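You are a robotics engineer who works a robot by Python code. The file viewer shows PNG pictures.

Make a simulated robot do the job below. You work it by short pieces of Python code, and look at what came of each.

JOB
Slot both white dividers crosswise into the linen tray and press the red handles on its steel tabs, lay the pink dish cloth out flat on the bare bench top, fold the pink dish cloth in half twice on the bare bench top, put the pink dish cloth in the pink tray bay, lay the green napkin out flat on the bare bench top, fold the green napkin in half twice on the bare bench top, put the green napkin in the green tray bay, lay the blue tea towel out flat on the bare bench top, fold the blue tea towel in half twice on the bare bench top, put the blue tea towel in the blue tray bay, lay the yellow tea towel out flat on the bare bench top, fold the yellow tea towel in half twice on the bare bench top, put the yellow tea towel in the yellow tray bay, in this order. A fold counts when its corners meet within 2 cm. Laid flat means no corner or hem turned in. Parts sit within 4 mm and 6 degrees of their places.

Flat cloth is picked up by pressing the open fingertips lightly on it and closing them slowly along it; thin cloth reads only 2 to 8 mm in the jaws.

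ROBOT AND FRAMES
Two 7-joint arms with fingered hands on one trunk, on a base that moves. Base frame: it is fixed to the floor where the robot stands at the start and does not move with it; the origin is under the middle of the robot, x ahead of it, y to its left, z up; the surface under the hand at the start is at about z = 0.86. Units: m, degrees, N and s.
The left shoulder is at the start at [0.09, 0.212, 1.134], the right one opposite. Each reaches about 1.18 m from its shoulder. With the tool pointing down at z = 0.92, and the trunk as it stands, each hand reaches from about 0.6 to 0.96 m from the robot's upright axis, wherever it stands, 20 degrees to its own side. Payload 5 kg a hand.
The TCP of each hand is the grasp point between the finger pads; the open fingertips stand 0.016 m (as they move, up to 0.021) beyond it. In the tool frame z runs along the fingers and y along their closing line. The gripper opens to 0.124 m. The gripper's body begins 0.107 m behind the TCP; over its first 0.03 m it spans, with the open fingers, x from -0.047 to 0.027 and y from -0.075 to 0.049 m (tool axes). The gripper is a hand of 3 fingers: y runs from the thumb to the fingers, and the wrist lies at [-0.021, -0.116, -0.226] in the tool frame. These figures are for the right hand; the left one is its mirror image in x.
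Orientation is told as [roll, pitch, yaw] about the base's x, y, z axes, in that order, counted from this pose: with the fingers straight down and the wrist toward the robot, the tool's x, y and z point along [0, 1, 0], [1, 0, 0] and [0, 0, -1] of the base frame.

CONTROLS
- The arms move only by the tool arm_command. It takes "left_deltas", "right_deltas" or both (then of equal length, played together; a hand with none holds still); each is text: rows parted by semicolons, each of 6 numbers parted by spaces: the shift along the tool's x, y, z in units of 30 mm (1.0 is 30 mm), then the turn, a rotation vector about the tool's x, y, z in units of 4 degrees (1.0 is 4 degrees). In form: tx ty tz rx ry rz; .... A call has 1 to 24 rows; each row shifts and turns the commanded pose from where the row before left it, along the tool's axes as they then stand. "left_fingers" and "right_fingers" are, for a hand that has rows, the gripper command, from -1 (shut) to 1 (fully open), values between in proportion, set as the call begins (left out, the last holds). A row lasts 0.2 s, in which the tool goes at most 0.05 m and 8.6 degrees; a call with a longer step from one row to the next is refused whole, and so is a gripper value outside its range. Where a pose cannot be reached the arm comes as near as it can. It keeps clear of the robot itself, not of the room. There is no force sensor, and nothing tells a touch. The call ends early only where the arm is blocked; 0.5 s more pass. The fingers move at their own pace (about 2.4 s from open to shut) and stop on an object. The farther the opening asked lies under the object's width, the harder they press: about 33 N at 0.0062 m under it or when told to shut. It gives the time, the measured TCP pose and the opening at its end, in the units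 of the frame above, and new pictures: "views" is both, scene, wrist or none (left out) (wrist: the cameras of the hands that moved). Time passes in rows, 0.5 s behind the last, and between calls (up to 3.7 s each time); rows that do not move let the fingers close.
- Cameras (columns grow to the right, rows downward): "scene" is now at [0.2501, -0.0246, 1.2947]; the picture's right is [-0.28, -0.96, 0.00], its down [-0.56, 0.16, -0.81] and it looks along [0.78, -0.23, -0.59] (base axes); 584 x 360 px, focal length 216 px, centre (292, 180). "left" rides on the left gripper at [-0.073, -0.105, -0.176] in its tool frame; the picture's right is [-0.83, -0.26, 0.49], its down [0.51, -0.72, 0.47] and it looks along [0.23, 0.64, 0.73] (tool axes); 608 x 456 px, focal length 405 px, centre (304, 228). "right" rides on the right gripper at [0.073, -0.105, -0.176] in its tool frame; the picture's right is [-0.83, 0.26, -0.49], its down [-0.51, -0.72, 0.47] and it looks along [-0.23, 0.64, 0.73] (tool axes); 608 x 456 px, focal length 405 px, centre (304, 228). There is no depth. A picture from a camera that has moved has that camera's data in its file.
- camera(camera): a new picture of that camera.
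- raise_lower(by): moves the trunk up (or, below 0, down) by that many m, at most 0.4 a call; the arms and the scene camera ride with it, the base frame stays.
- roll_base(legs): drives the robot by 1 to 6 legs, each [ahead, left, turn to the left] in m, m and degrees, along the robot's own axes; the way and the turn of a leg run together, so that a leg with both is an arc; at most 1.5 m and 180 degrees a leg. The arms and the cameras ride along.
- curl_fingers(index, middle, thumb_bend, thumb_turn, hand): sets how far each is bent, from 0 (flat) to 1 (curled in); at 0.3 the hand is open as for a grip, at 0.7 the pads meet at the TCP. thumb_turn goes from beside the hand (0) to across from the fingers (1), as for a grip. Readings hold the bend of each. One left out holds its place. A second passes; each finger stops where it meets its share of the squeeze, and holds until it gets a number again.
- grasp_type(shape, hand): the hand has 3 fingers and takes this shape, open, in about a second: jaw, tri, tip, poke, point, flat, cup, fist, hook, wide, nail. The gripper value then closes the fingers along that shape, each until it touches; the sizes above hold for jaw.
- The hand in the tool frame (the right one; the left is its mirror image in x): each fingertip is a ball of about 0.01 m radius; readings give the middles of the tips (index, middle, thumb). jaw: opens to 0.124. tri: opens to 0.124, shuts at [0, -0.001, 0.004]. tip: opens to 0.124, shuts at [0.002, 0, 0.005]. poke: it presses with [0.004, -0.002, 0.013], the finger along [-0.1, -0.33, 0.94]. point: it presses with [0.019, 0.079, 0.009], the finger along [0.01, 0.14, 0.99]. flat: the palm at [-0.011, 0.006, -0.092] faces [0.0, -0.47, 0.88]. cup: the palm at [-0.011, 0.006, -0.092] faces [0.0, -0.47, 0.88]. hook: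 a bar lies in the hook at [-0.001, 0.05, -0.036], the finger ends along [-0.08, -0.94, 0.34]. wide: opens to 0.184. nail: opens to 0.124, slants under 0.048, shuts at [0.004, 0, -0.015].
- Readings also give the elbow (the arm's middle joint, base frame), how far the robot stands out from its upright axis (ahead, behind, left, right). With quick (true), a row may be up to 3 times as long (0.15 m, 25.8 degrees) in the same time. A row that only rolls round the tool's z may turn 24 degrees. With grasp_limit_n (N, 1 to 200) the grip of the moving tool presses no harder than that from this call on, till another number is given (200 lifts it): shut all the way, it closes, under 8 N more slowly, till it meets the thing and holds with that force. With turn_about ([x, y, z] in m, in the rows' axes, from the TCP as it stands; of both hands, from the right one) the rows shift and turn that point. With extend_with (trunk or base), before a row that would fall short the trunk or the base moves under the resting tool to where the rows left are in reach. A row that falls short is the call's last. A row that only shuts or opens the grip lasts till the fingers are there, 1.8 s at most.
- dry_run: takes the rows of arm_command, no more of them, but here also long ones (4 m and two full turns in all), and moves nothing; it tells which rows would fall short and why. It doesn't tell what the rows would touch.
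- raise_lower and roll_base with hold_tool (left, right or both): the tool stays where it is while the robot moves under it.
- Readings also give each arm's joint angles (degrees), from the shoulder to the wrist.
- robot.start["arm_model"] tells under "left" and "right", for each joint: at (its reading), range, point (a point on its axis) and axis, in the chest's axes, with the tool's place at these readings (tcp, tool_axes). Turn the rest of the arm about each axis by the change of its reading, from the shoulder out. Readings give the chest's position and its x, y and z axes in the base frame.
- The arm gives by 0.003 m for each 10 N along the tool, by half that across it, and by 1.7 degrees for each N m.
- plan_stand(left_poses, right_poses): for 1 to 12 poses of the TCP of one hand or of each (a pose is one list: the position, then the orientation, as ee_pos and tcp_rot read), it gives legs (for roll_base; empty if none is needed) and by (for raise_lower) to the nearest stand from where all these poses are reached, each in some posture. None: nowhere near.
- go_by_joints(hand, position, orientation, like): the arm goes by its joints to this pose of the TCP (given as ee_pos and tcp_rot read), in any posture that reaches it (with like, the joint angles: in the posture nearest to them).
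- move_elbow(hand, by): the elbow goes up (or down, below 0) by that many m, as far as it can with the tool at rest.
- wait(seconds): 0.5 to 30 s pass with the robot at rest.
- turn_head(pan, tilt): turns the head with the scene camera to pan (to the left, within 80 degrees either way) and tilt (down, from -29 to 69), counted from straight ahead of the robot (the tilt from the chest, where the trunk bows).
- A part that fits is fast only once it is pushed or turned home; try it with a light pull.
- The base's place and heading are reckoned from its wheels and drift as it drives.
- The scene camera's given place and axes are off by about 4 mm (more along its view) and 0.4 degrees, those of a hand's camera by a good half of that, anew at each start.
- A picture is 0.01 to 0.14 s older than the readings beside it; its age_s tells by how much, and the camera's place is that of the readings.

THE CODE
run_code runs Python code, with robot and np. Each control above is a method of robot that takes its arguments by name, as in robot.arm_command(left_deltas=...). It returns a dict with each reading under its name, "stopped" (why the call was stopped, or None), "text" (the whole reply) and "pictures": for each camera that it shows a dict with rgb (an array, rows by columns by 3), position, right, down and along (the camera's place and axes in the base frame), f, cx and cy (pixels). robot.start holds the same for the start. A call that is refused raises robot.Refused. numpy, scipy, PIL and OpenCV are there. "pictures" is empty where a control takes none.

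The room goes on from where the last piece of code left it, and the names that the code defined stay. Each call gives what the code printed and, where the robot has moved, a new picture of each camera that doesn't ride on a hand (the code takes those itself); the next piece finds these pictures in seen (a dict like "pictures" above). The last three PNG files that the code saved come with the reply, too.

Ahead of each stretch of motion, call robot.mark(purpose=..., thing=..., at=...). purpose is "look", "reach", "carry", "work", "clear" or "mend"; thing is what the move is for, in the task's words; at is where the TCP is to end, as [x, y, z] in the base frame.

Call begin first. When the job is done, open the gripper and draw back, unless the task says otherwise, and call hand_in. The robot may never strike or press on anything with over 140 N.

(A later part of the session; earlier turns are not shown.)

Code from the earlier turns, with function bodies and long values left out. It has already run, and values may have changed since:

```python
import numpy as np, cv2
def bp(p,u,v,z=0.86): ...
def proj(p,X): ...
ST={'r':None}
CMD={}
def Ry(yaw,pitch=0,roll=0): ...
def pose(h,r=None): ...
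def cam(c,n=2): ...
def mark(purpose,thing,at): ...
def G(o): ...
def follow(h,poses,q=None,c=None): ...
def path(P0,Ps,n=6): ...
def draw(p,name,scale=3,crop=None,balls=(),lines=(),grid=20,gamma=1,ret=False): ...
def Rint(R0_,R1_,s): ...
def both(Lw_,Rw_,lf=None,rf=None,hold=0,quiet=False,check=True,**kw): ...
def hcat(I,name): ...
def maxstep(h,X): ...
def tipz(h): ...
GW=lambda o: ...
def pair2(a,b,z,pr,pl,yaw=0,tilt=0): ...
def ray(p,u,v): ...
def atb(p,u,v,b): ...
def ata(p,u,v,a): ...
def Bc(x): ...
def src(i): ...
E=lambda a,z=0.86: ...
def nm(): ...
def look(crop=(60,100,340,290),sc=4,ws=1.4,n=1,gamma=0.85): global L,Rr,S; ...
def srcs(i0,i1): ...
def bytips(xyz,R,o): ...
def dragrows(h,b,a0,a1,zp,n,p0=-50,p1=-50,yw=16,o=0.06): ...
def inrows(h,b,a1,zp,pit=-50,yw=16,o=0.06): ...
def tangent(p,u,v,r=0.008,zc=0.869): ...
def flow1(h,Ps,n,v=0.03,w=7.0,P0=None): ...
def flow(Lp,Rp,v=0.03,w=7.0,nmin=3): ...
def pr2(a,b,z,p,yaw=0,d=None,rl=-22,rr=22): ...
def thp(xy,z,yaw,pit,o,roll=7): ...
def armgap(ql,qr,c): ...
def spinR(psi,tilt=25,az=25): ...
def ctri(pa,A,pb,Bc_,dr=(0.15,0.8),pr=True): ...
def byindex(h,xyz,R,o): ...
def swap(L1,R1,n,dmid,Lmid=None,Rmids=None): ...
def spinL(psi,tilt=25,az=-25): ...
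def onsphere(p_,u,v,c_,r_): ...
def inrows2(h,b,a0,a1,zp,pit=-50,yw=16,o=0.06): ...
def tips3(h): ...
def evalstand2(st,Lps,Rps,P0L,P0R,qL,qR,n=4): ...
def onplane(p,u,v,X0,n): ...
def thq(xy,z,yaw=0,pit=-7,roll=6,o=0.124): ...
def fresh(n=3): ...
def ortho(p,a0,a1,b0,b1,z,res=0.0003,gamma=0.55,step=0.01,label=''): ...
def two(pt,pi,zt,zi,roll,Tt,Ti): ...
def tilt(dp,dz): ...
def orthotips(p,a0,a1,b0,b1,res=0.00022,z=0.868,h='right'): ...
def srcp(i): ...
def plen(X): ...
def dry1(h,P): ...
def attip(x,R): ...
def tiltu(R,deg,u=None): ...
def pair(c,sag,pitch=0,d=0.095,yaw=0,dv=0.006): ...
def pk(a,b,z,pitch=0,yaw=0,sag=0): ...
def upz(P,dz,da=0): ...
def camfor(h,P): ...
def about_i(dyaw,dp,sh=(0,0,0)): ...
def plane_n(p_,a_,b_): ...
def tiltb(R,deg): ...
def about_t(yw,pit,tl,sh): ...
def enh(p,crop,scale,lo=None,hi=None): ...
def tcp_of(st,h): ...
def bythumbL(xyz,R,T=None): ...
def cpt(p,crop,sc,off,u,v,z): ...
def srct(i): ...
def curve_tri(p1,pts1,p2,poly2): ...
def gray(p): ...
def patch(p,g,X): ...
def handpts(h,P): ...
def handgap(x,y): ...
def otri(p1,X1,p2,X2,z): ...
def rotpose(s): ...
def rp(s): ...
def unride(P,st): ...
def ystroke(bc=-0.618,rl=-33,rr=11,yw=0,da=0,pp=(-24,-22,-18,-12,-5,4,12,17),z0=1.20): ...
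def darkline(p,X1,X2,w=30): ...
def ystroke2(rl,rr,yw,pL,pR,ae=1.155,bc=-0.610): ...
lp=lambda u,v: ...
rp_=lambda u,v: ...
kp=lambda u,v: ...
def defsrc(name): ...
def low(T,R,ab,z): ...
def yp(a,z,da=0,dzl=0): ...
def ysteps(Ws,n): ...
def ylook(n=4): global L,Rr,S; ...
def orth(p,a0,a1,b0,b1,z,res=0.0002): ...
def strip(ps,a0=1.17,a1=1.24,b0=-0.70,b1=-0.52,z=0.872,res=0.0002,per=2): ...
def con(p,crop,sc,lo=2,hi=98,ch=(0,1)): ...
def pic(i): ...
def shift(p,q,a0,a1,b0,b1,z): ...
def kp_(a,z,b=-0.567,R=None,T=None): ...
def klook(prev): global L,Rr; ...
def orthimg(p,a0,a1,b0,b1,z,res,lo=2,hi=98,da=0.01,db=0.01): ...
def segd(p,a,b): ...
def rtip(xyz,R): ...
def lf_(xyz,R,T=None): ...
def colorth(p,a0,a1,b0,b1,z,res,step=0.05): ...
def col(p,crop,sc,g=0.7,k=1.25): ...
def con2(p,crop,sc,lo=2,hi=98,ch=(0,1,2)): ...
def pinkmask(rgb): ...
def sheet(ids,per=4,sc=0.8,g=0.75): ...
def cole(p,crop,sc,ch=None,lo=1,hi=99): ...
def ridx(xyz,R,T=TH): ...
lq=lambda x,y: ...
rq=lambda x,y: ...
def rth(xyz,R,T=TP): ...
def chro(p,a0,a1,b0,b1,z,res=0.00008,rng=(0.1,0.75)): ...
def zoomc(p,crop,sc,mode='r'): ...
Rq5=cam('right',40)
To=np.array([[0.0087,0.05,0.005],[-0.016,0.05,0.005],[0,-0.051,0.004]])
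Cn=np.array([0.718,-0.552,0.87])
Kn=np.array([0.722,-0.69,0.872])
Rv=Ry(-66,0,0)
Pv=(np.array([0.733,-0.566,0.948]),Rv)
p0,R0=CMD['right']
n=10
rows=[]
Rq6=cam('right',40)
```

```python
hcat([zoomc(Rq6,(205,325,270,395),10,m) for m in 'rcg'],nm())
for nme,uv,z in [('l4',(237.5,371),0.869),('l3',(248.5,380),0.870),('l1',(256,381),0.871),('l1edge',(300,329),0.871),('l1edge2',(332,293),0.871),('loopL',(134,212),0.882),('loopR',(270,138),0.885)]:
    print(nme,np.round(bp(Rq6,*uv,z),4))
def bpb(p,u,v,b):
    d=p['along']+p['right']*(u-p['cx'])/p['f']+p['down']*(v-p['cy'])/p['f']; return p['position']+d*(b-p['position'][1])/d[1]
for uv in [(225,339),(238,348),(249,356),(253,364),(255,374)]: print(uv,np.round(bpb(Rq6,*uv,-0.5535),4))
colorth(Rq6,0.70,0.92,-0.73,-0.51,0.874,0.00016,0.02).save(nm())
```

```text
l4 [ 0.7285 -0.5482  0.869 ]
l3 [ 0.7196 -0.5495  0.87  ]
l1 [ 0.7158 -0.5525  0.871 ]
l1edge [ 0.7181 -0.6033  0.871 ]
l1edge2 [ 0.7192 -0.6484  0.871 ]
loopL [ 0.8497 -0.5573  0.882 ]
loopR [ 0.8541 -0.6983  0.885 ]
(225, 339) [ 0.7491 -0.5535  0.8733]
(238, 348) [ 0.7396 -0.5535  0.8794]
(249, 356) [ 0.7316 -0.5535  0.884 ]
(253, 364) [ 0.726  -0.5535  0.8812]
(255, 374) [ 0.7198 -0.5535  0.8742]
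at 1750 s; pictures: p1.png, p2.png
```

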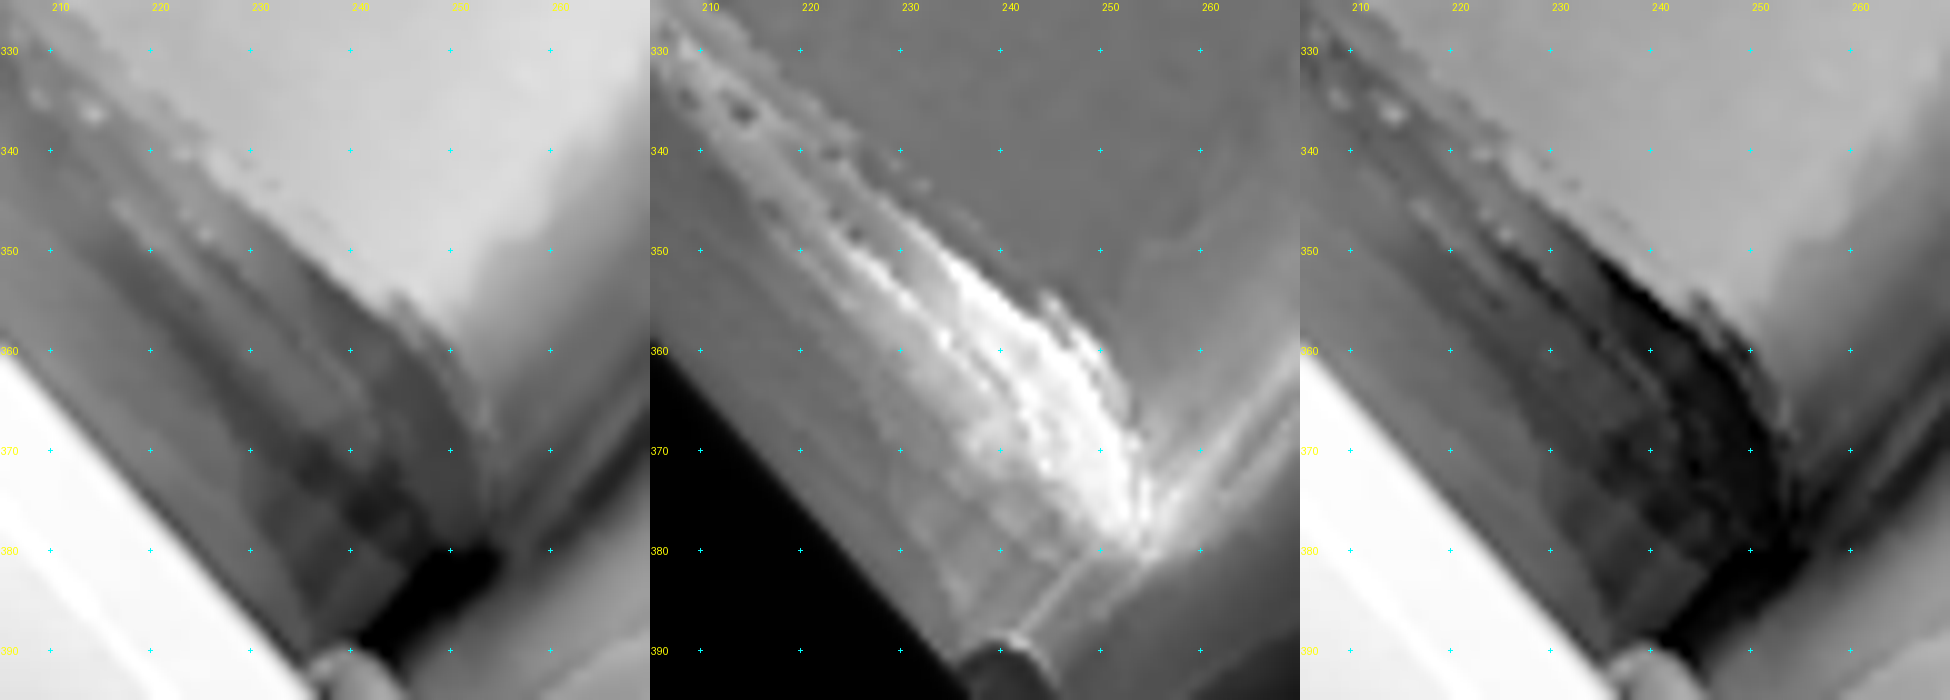

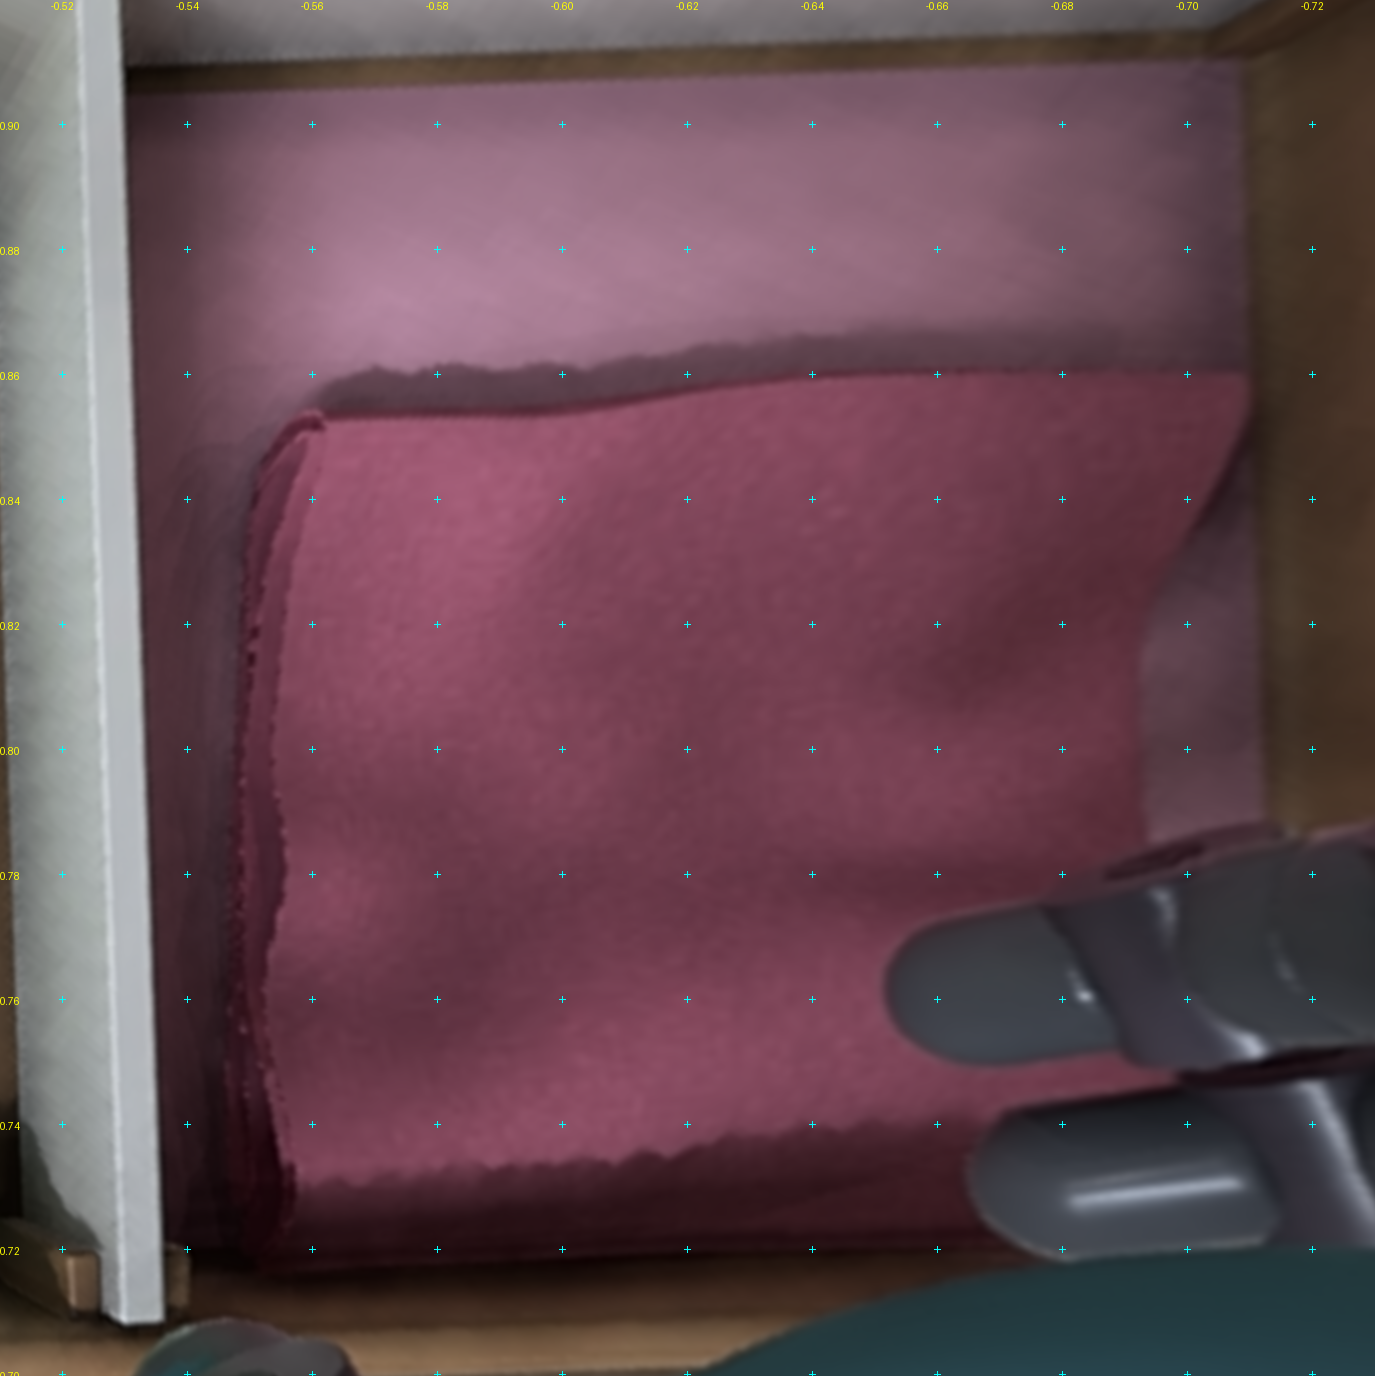

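```python
Tn=np.array(ST['r']['right_fingertips']); print(Tn)
Ri=Ry(-80,-0.5,-2)
pts=[(0.7315,0.897),(0.732,0.891),(0.7345,0.8865),(0.740,0.8842),(0.749,0.8835),(0.761,0.8835),(0.775,0.8835),(0.790,0.8835),(0.804,0.8838),(0.816,0.8850),(0.824,0.891),(0.826,0.903)]
Ps=[rth((a,-0.574+0.03*(a-0.732),z),Ri,Tn) for a,z in pts]
for P in (Ps[0],Ps[4],Ps[-3]): print([np.round(P[0]+P[1]@t,4).tolist() for t in Tn])
p0,R0=CMD['right']
H1=rth((0.728,-0.556,0.936),Rint(R0,Ri,0.75),Tn); H2=rth((0.7315,-0.572,0.920),Ri,Tn); H3=rth((0.7315,-0.574,0.906),Ri,Tn)
rows=path((p0,R0),[H1],3)+[H2,H3]+Ps
print(maxstep('right',rows))
mark('mend','pink dish cloth',Ps[-3][0])
both(None,rows,quiet=True)
print(tipz('right'))
Rq7=cam('right',30); Sq7=cam('scene',10)
draw(Rq7,nm(),scale=2.8,gamma=0.7,grid=40)
draw(Sq7,nm(),scale=9,crop=(400,120,560,200),gamma=0.8,grid=10)
```

```text
[[ 0.0091  0.0487  0.0049]
 [-0.0156  0.0486  0.0057]
 [-0.0003 -0.0507  0.0027]]
[[0.7579, -0.6703, 0.8953], [0.7336, -0.6745, 0.8954], [0.7315, -0.574, 0.897]]
[[0.7754, -0.6698, 0.8818], [0.7511, -0.674, 0.8819], [0.749, -0.5735, 0.8835]]
[[0.8424, -0.6678, 0.8833], [0.8181, -0.672, 0.8834], [0.816, -0.5715, 0.885]]
(np.float64(0.023), np.float64(3.5))
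[array([ 0.8527, -0.6681,  0.8999]), array([ 0.8284, -0.6722,  0.9001]), array([ 0.8266, -0.5717,  0.9021])]
at 1754 s; pictures: scene, p3.png, p4.png
```

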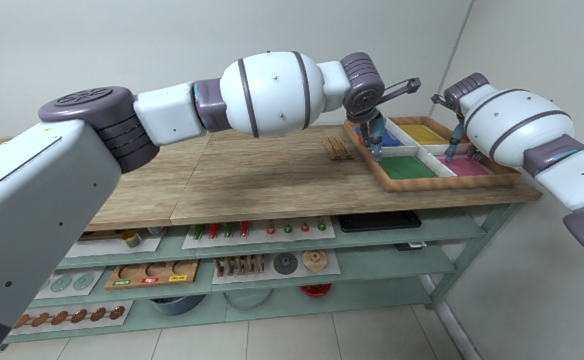

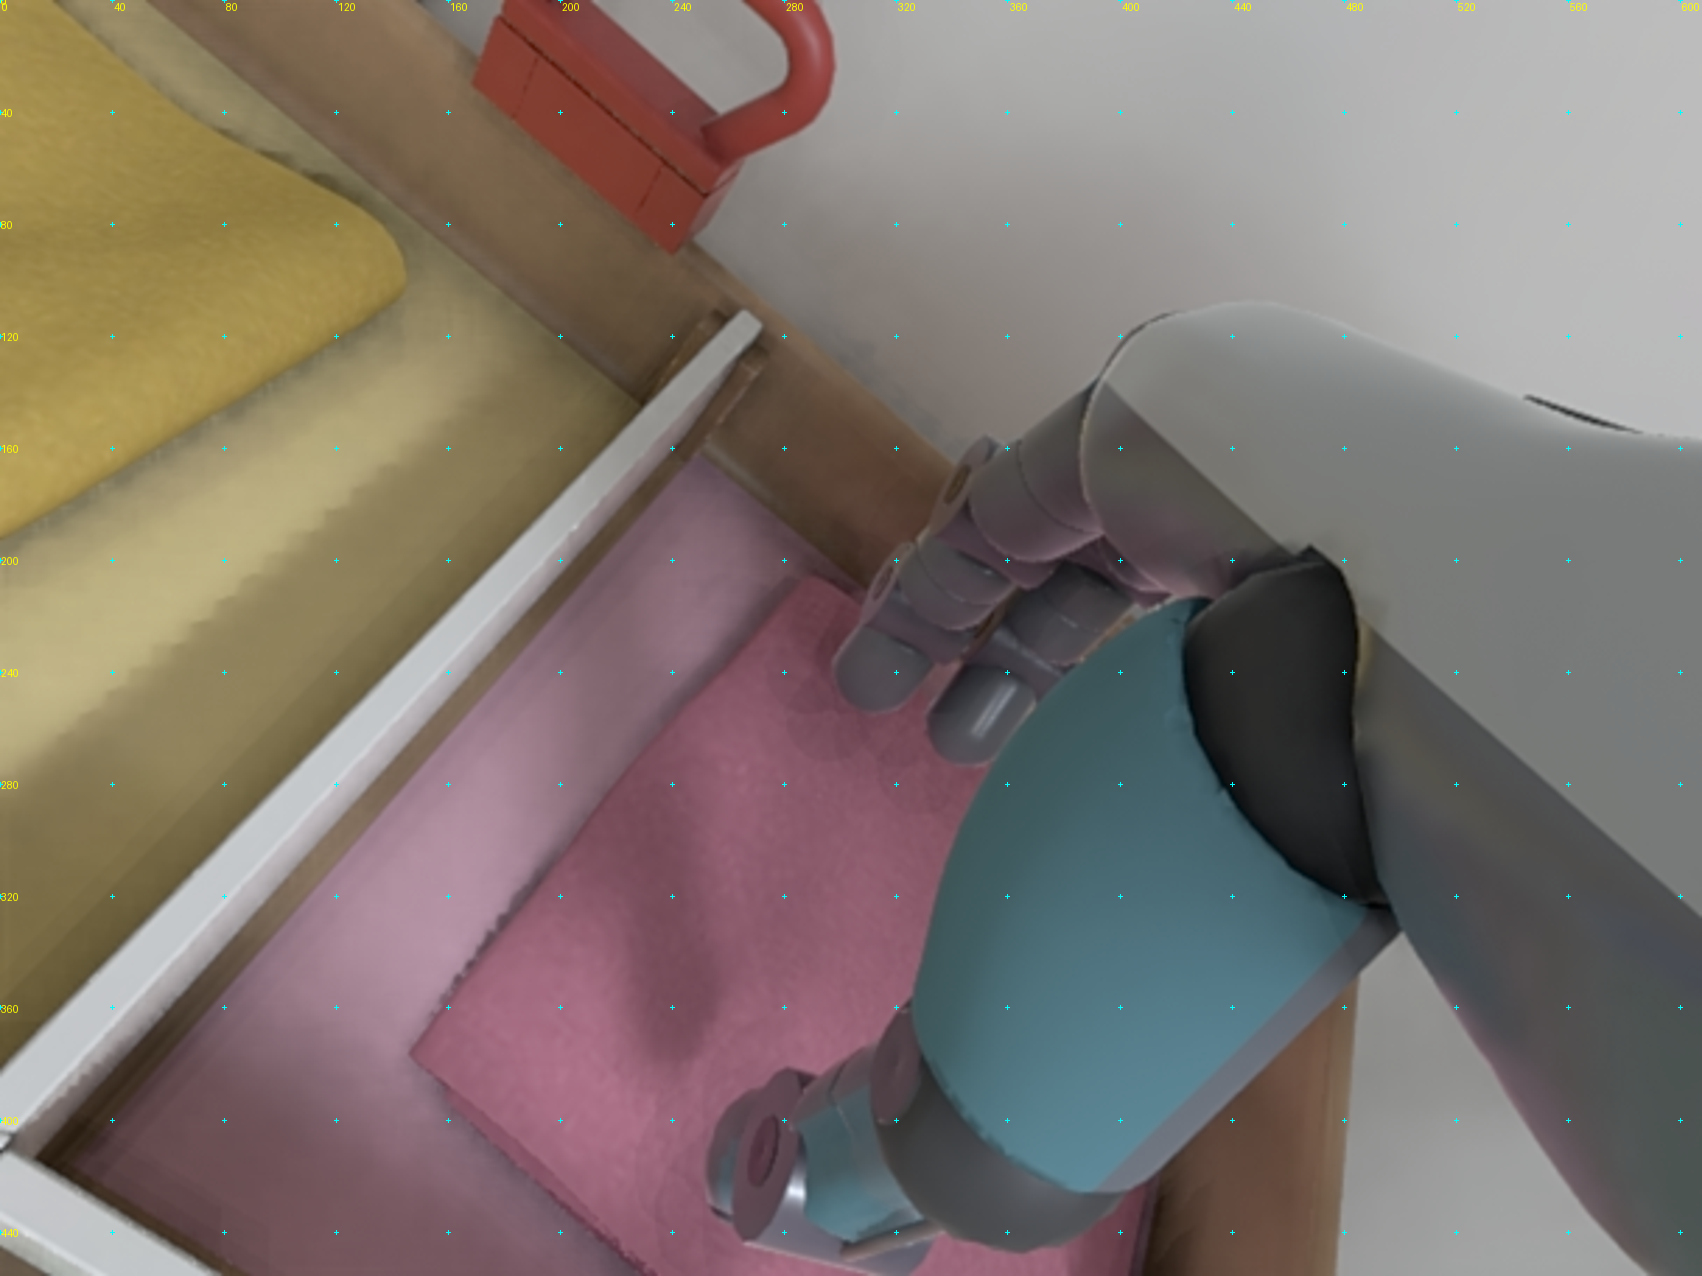

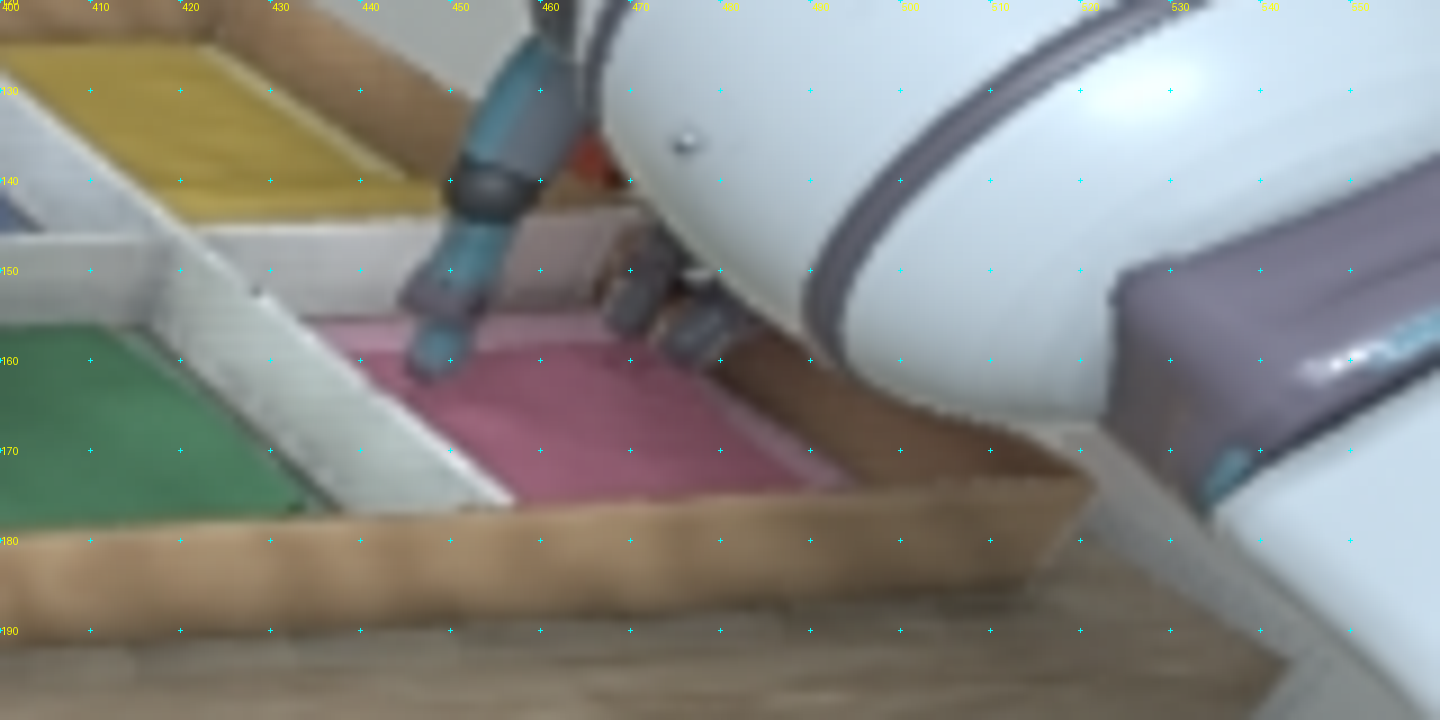

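```python
best=[]
for yaw in (-80,-70,-60):
  for rol in (-2,-8,-14):
    for a in (0.66,0.68,0.70):
        P=(np.array([a,-0.555,0.96]),Ry(yaw,0,rol)); c=camfor('right',P)
        print(yaw,rol,a,'cam',np.round(c['position'],3),'corner',np.round(np.array(proj(c,Cn)).ravel()[:2]),'K',np.round(np.array(proj(c,Kn)).ravel()[:2]))
```

```text
-80 -2 0.66 cam [ 0.72  -0.438  1.133] corner [168. 303.] K [262. 184.]
-80 -2 0.68 cam [ 0.74  -0.438  1.133] corner [192. 322.] K [279. 199.]
-80 -2 0.7 cam [ 0.76  -0.438  1.133] corner [215. 340.] K [296. 213.]
-80 -8 0.66 cam [ 0.737 -0.435  1.124] corner [158. 293.] K [256. 175.]
-80 -8 0.68 cam [ 0.757 -0.435  1.124] corner [181. 313.] K [272. 192.]
-80 -8 0.7 cam [ 0.777 -0.435  1.124] corner [204. 332.] K [288. 207.]
-80 -14 0.66 cam [ 0.753 -0.432  1.113] corner [149. 283.] K [250. 166.]
-80 -14 0.68 cam [ 0.773 -0.432  1.113] corner [172. 304.] K [265. 184.]
-80 -14 0.7 cam [ 0.793 -0.432  1.113] corner [194. 325.] K [280. 201.]
-70 -2 0.66 cam [ 0.698 -0.429  1.133] corner [177. 292.] K [287. 196.]
-70 -2 0.68 cam [ 0.718 -0.429  1.133] corner [197. 314.] K [302. 213.]
-70 -2 0.7 cam [ 0.738 -0.429  1.133] corner [217. 336.] K [317. 229.]
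-70 -8 0.66 cam [ 0.715 -0.423  1.124] corner [168. 282.] K [280. 190.]
-70 -8 0.68 cam [ 0.735 -0.423  1.124] corner [187. 306.] K [294. 207.]
-70 -8 0.7 cam [ 0.755 -0.423  1.124] corner [207. 328.] K [307. 225.]
-70 -14 0.66 cam [ 0.731 -0.418  1.113] corner [159. 272.] K [273. 183.]
-70 -14 0.68 cam [ 0.751 -0.418  1.113] corner [178. 297.] K [286. 201.]
-70 -14 0.7 cam [ 0.771 -0.418  1.113] corner [196. 321.] K [298. 220.]
-60 -2 0.66 cam [ 0.676 -0.425  1.133] corner [188. 284.] K [310. 212.]
-60 -2 0.68 cam [ 0.696 -0.425  1.133] corner [204. 308.] K [323. 229.]
-60 -2 0.7 cam [ 0.716 -0.425  1.133] corner [220. 332.] K [335. 247.]
-60 -8 0.66 cam [ 0.691 -0.416  1.124] corner [179. 274.] K [301. 207.]
-60 -8 0.68 cam [ 0.711 -0.416  1.124] corner [194. 300.] K [313. 225.]
-60 -8 0.7 cam [ 0.731 -0.416  1.124] corner [210. 325.] K [324. 244.]
-60 -14 0.66 cam [ 0.706 -0.407  1.113] corner [171. 264.] K [293. 201.]
-60 -14 0.68 cam [ 0.726 -0.407  1.113] corner [185. 291.] K [303. 221.]
-60 -14 0.7 cam [ 0.746 -0.407  1.113] corner [199. 317.] K [313. 240.]
at 1754 s; pictures: none, as the robot has not moved
```

```python
Rv2=Ry(-76,0,-7); Pv2=(np.array([0.675,-0.575,0.962]),Rv2)
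p0,R0=CMD['right']
n=8; rows=[]
for i in range(1,n+1):
    s=i/n; e=3*s*s-2*s**3; ez=min(1,s*1.7); ez=1-(1-ez)**2
    p=p0*(1-e)+Pv2[0]*e; p[2]=p0[2]*(1-ez)+Pv2[0][2]*ez
    rows.append((p,Rint(R0,Rv2,e)))
print(maxstep('right',rows)); print([np.round(p,3).tolist() for p,R in rows])
mark('clear','pink dish cloth',Pv2[0])
both(None,rows,rf=1,quiet=True)
Rq8=cam('right',50)
draw(Rq8,nm(),scale=5.5,crop=(30,80,380,380),gamma=0.65,grid=20)
u,v=np.array(proj(Rq8,Cn)).ravel()[:2]; u=int(u);v=int(v)
hcat([zoomc(Rq8,(u-42,v-50,u+23,v+20),10,m) for m in 'rcg'],nm())
colorth(Rq8,0.70,0.92,-0.73,-0.51,0.874,0.00016,0.02).save(nm())
```

```text
(np.float64(0.031), np.float64(1.2))
[[0.828, -0.619, 0.927], [0.81, -0.614, 0.944], [0.785, -0.606, 0.955], [0.755, -0.598, 0.961], [0.726, -0.59, 0.962], [0.7, -0.582, 0.962], [0.682, -0.577, 0.962], [0.675, -0.575, 0.962]]
at 1756 s; pictures: scene, p5.png, p6.png, p7.png
```

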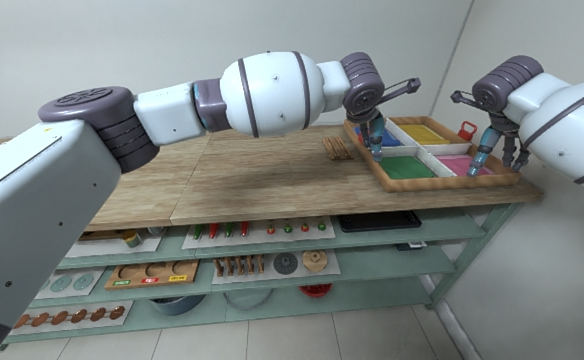

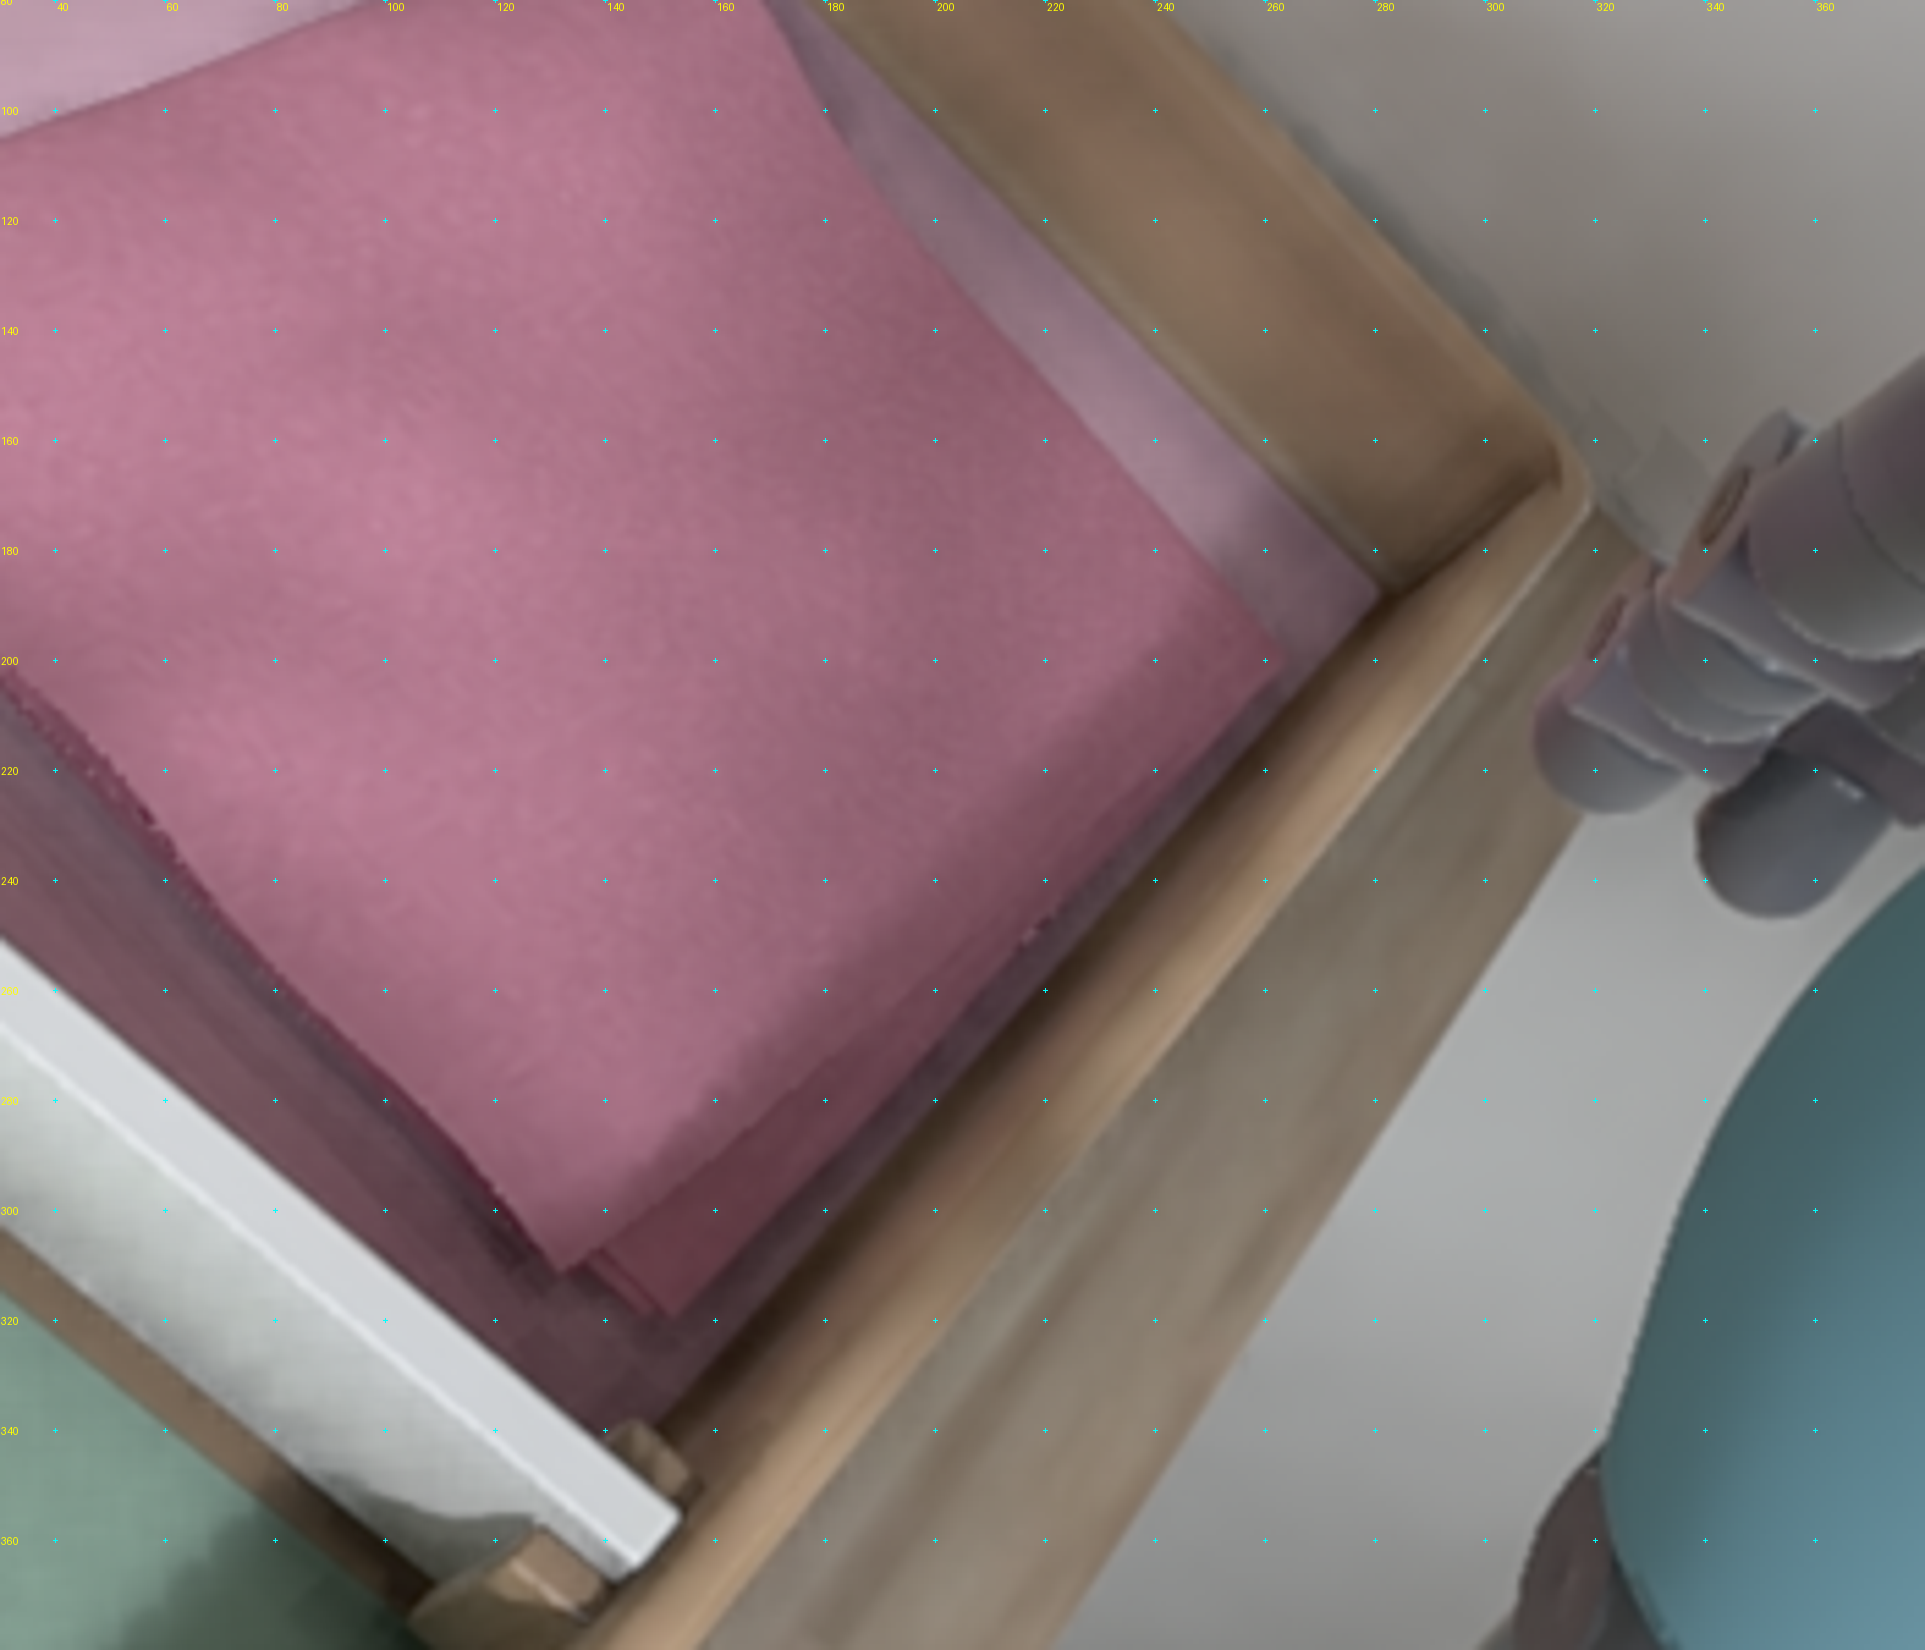

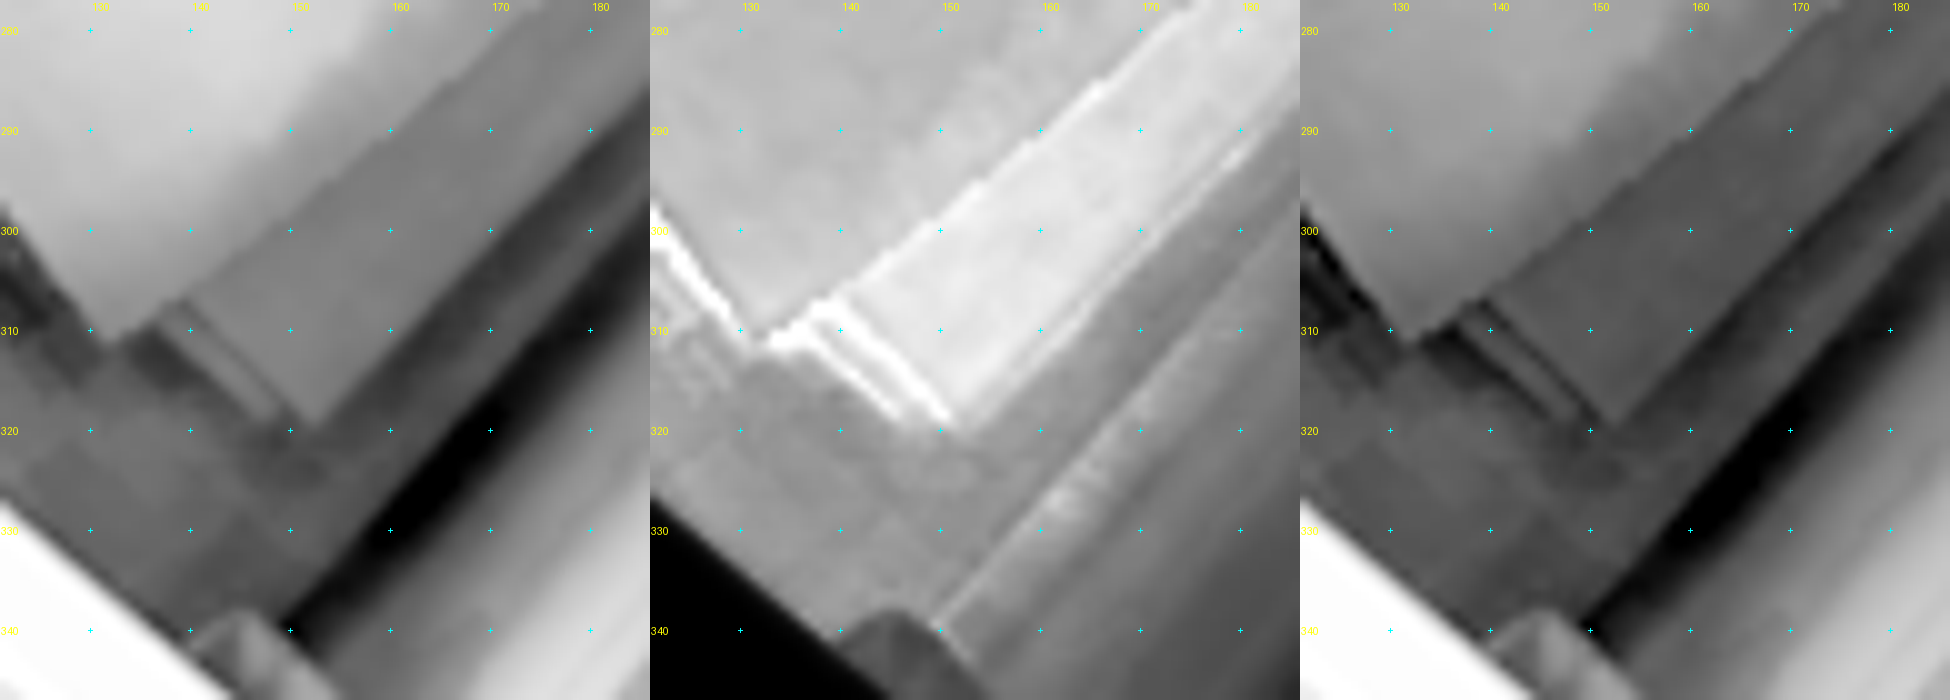

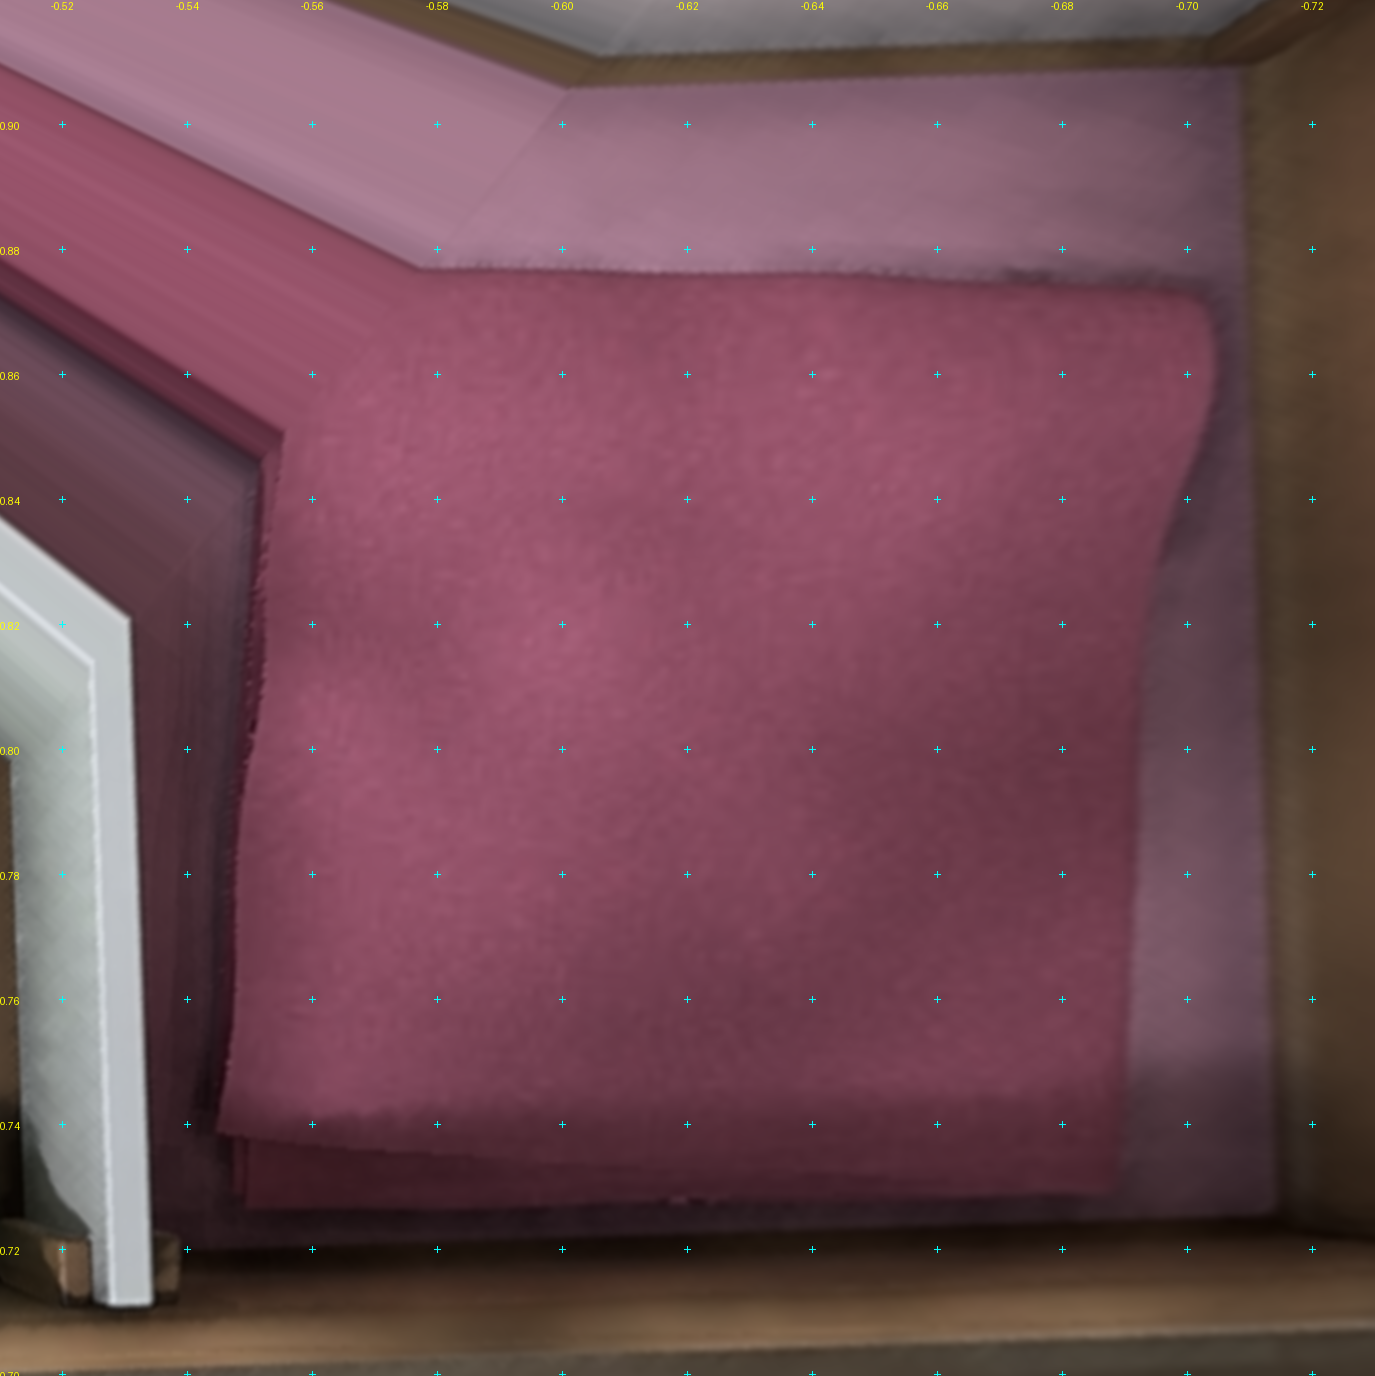

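```python
hcat([zoomc(Rq8,(95,270,160,330),10,m) for m in 'rcg'],nm())
Q={}
for nme,uv,z in [('l4',(124.5,310),0.869),('l3',(148,319.3),0.871),('l2',(152.3,320),0.873),('l1',(132,312),0.876),('K',(264,200),0.875)]:
    Q[nme]=bp(Rq8,*uv,z); print(nme,np.round(Q[nme],4))
import itertools
print({a+b:round(float(np.linalg.norm(Q[a]-Q[b]))*100,2) for a,b in itertools.combinations(['l1','l2','l3','l4'],2)})
Lq8=cam('left',20); Sq8=cam('scene',20)
draw(Lq8,nm(),scale=4,crop=(180,0,608,400),gamma=0.75,grid=40)
draw(Sq8,nm(),scale=8,crop=(310,100,560,210),gamma=0.85,grid=10)
```

```text
l4 [ 0.7421 -0.5441  0.869 ]
l3 [ 0.7282 -0.5488  0.871 ]
l2 [ 0.7261 -0.5495  0.873 ]
l1 [ 0.7383 -0.5436  0.876 ]
K [ 0.7286 -0.687   0.875 ]
{'l1l2': 1.39, 'l1l3': 1.24, 'l1l4': 0.8, 'l2l3': 0.3, 'l2l4': 1.74, 'l3l4': 1.49}
at 1756 s; pictures: p8.png, p9.png, p10.png
```

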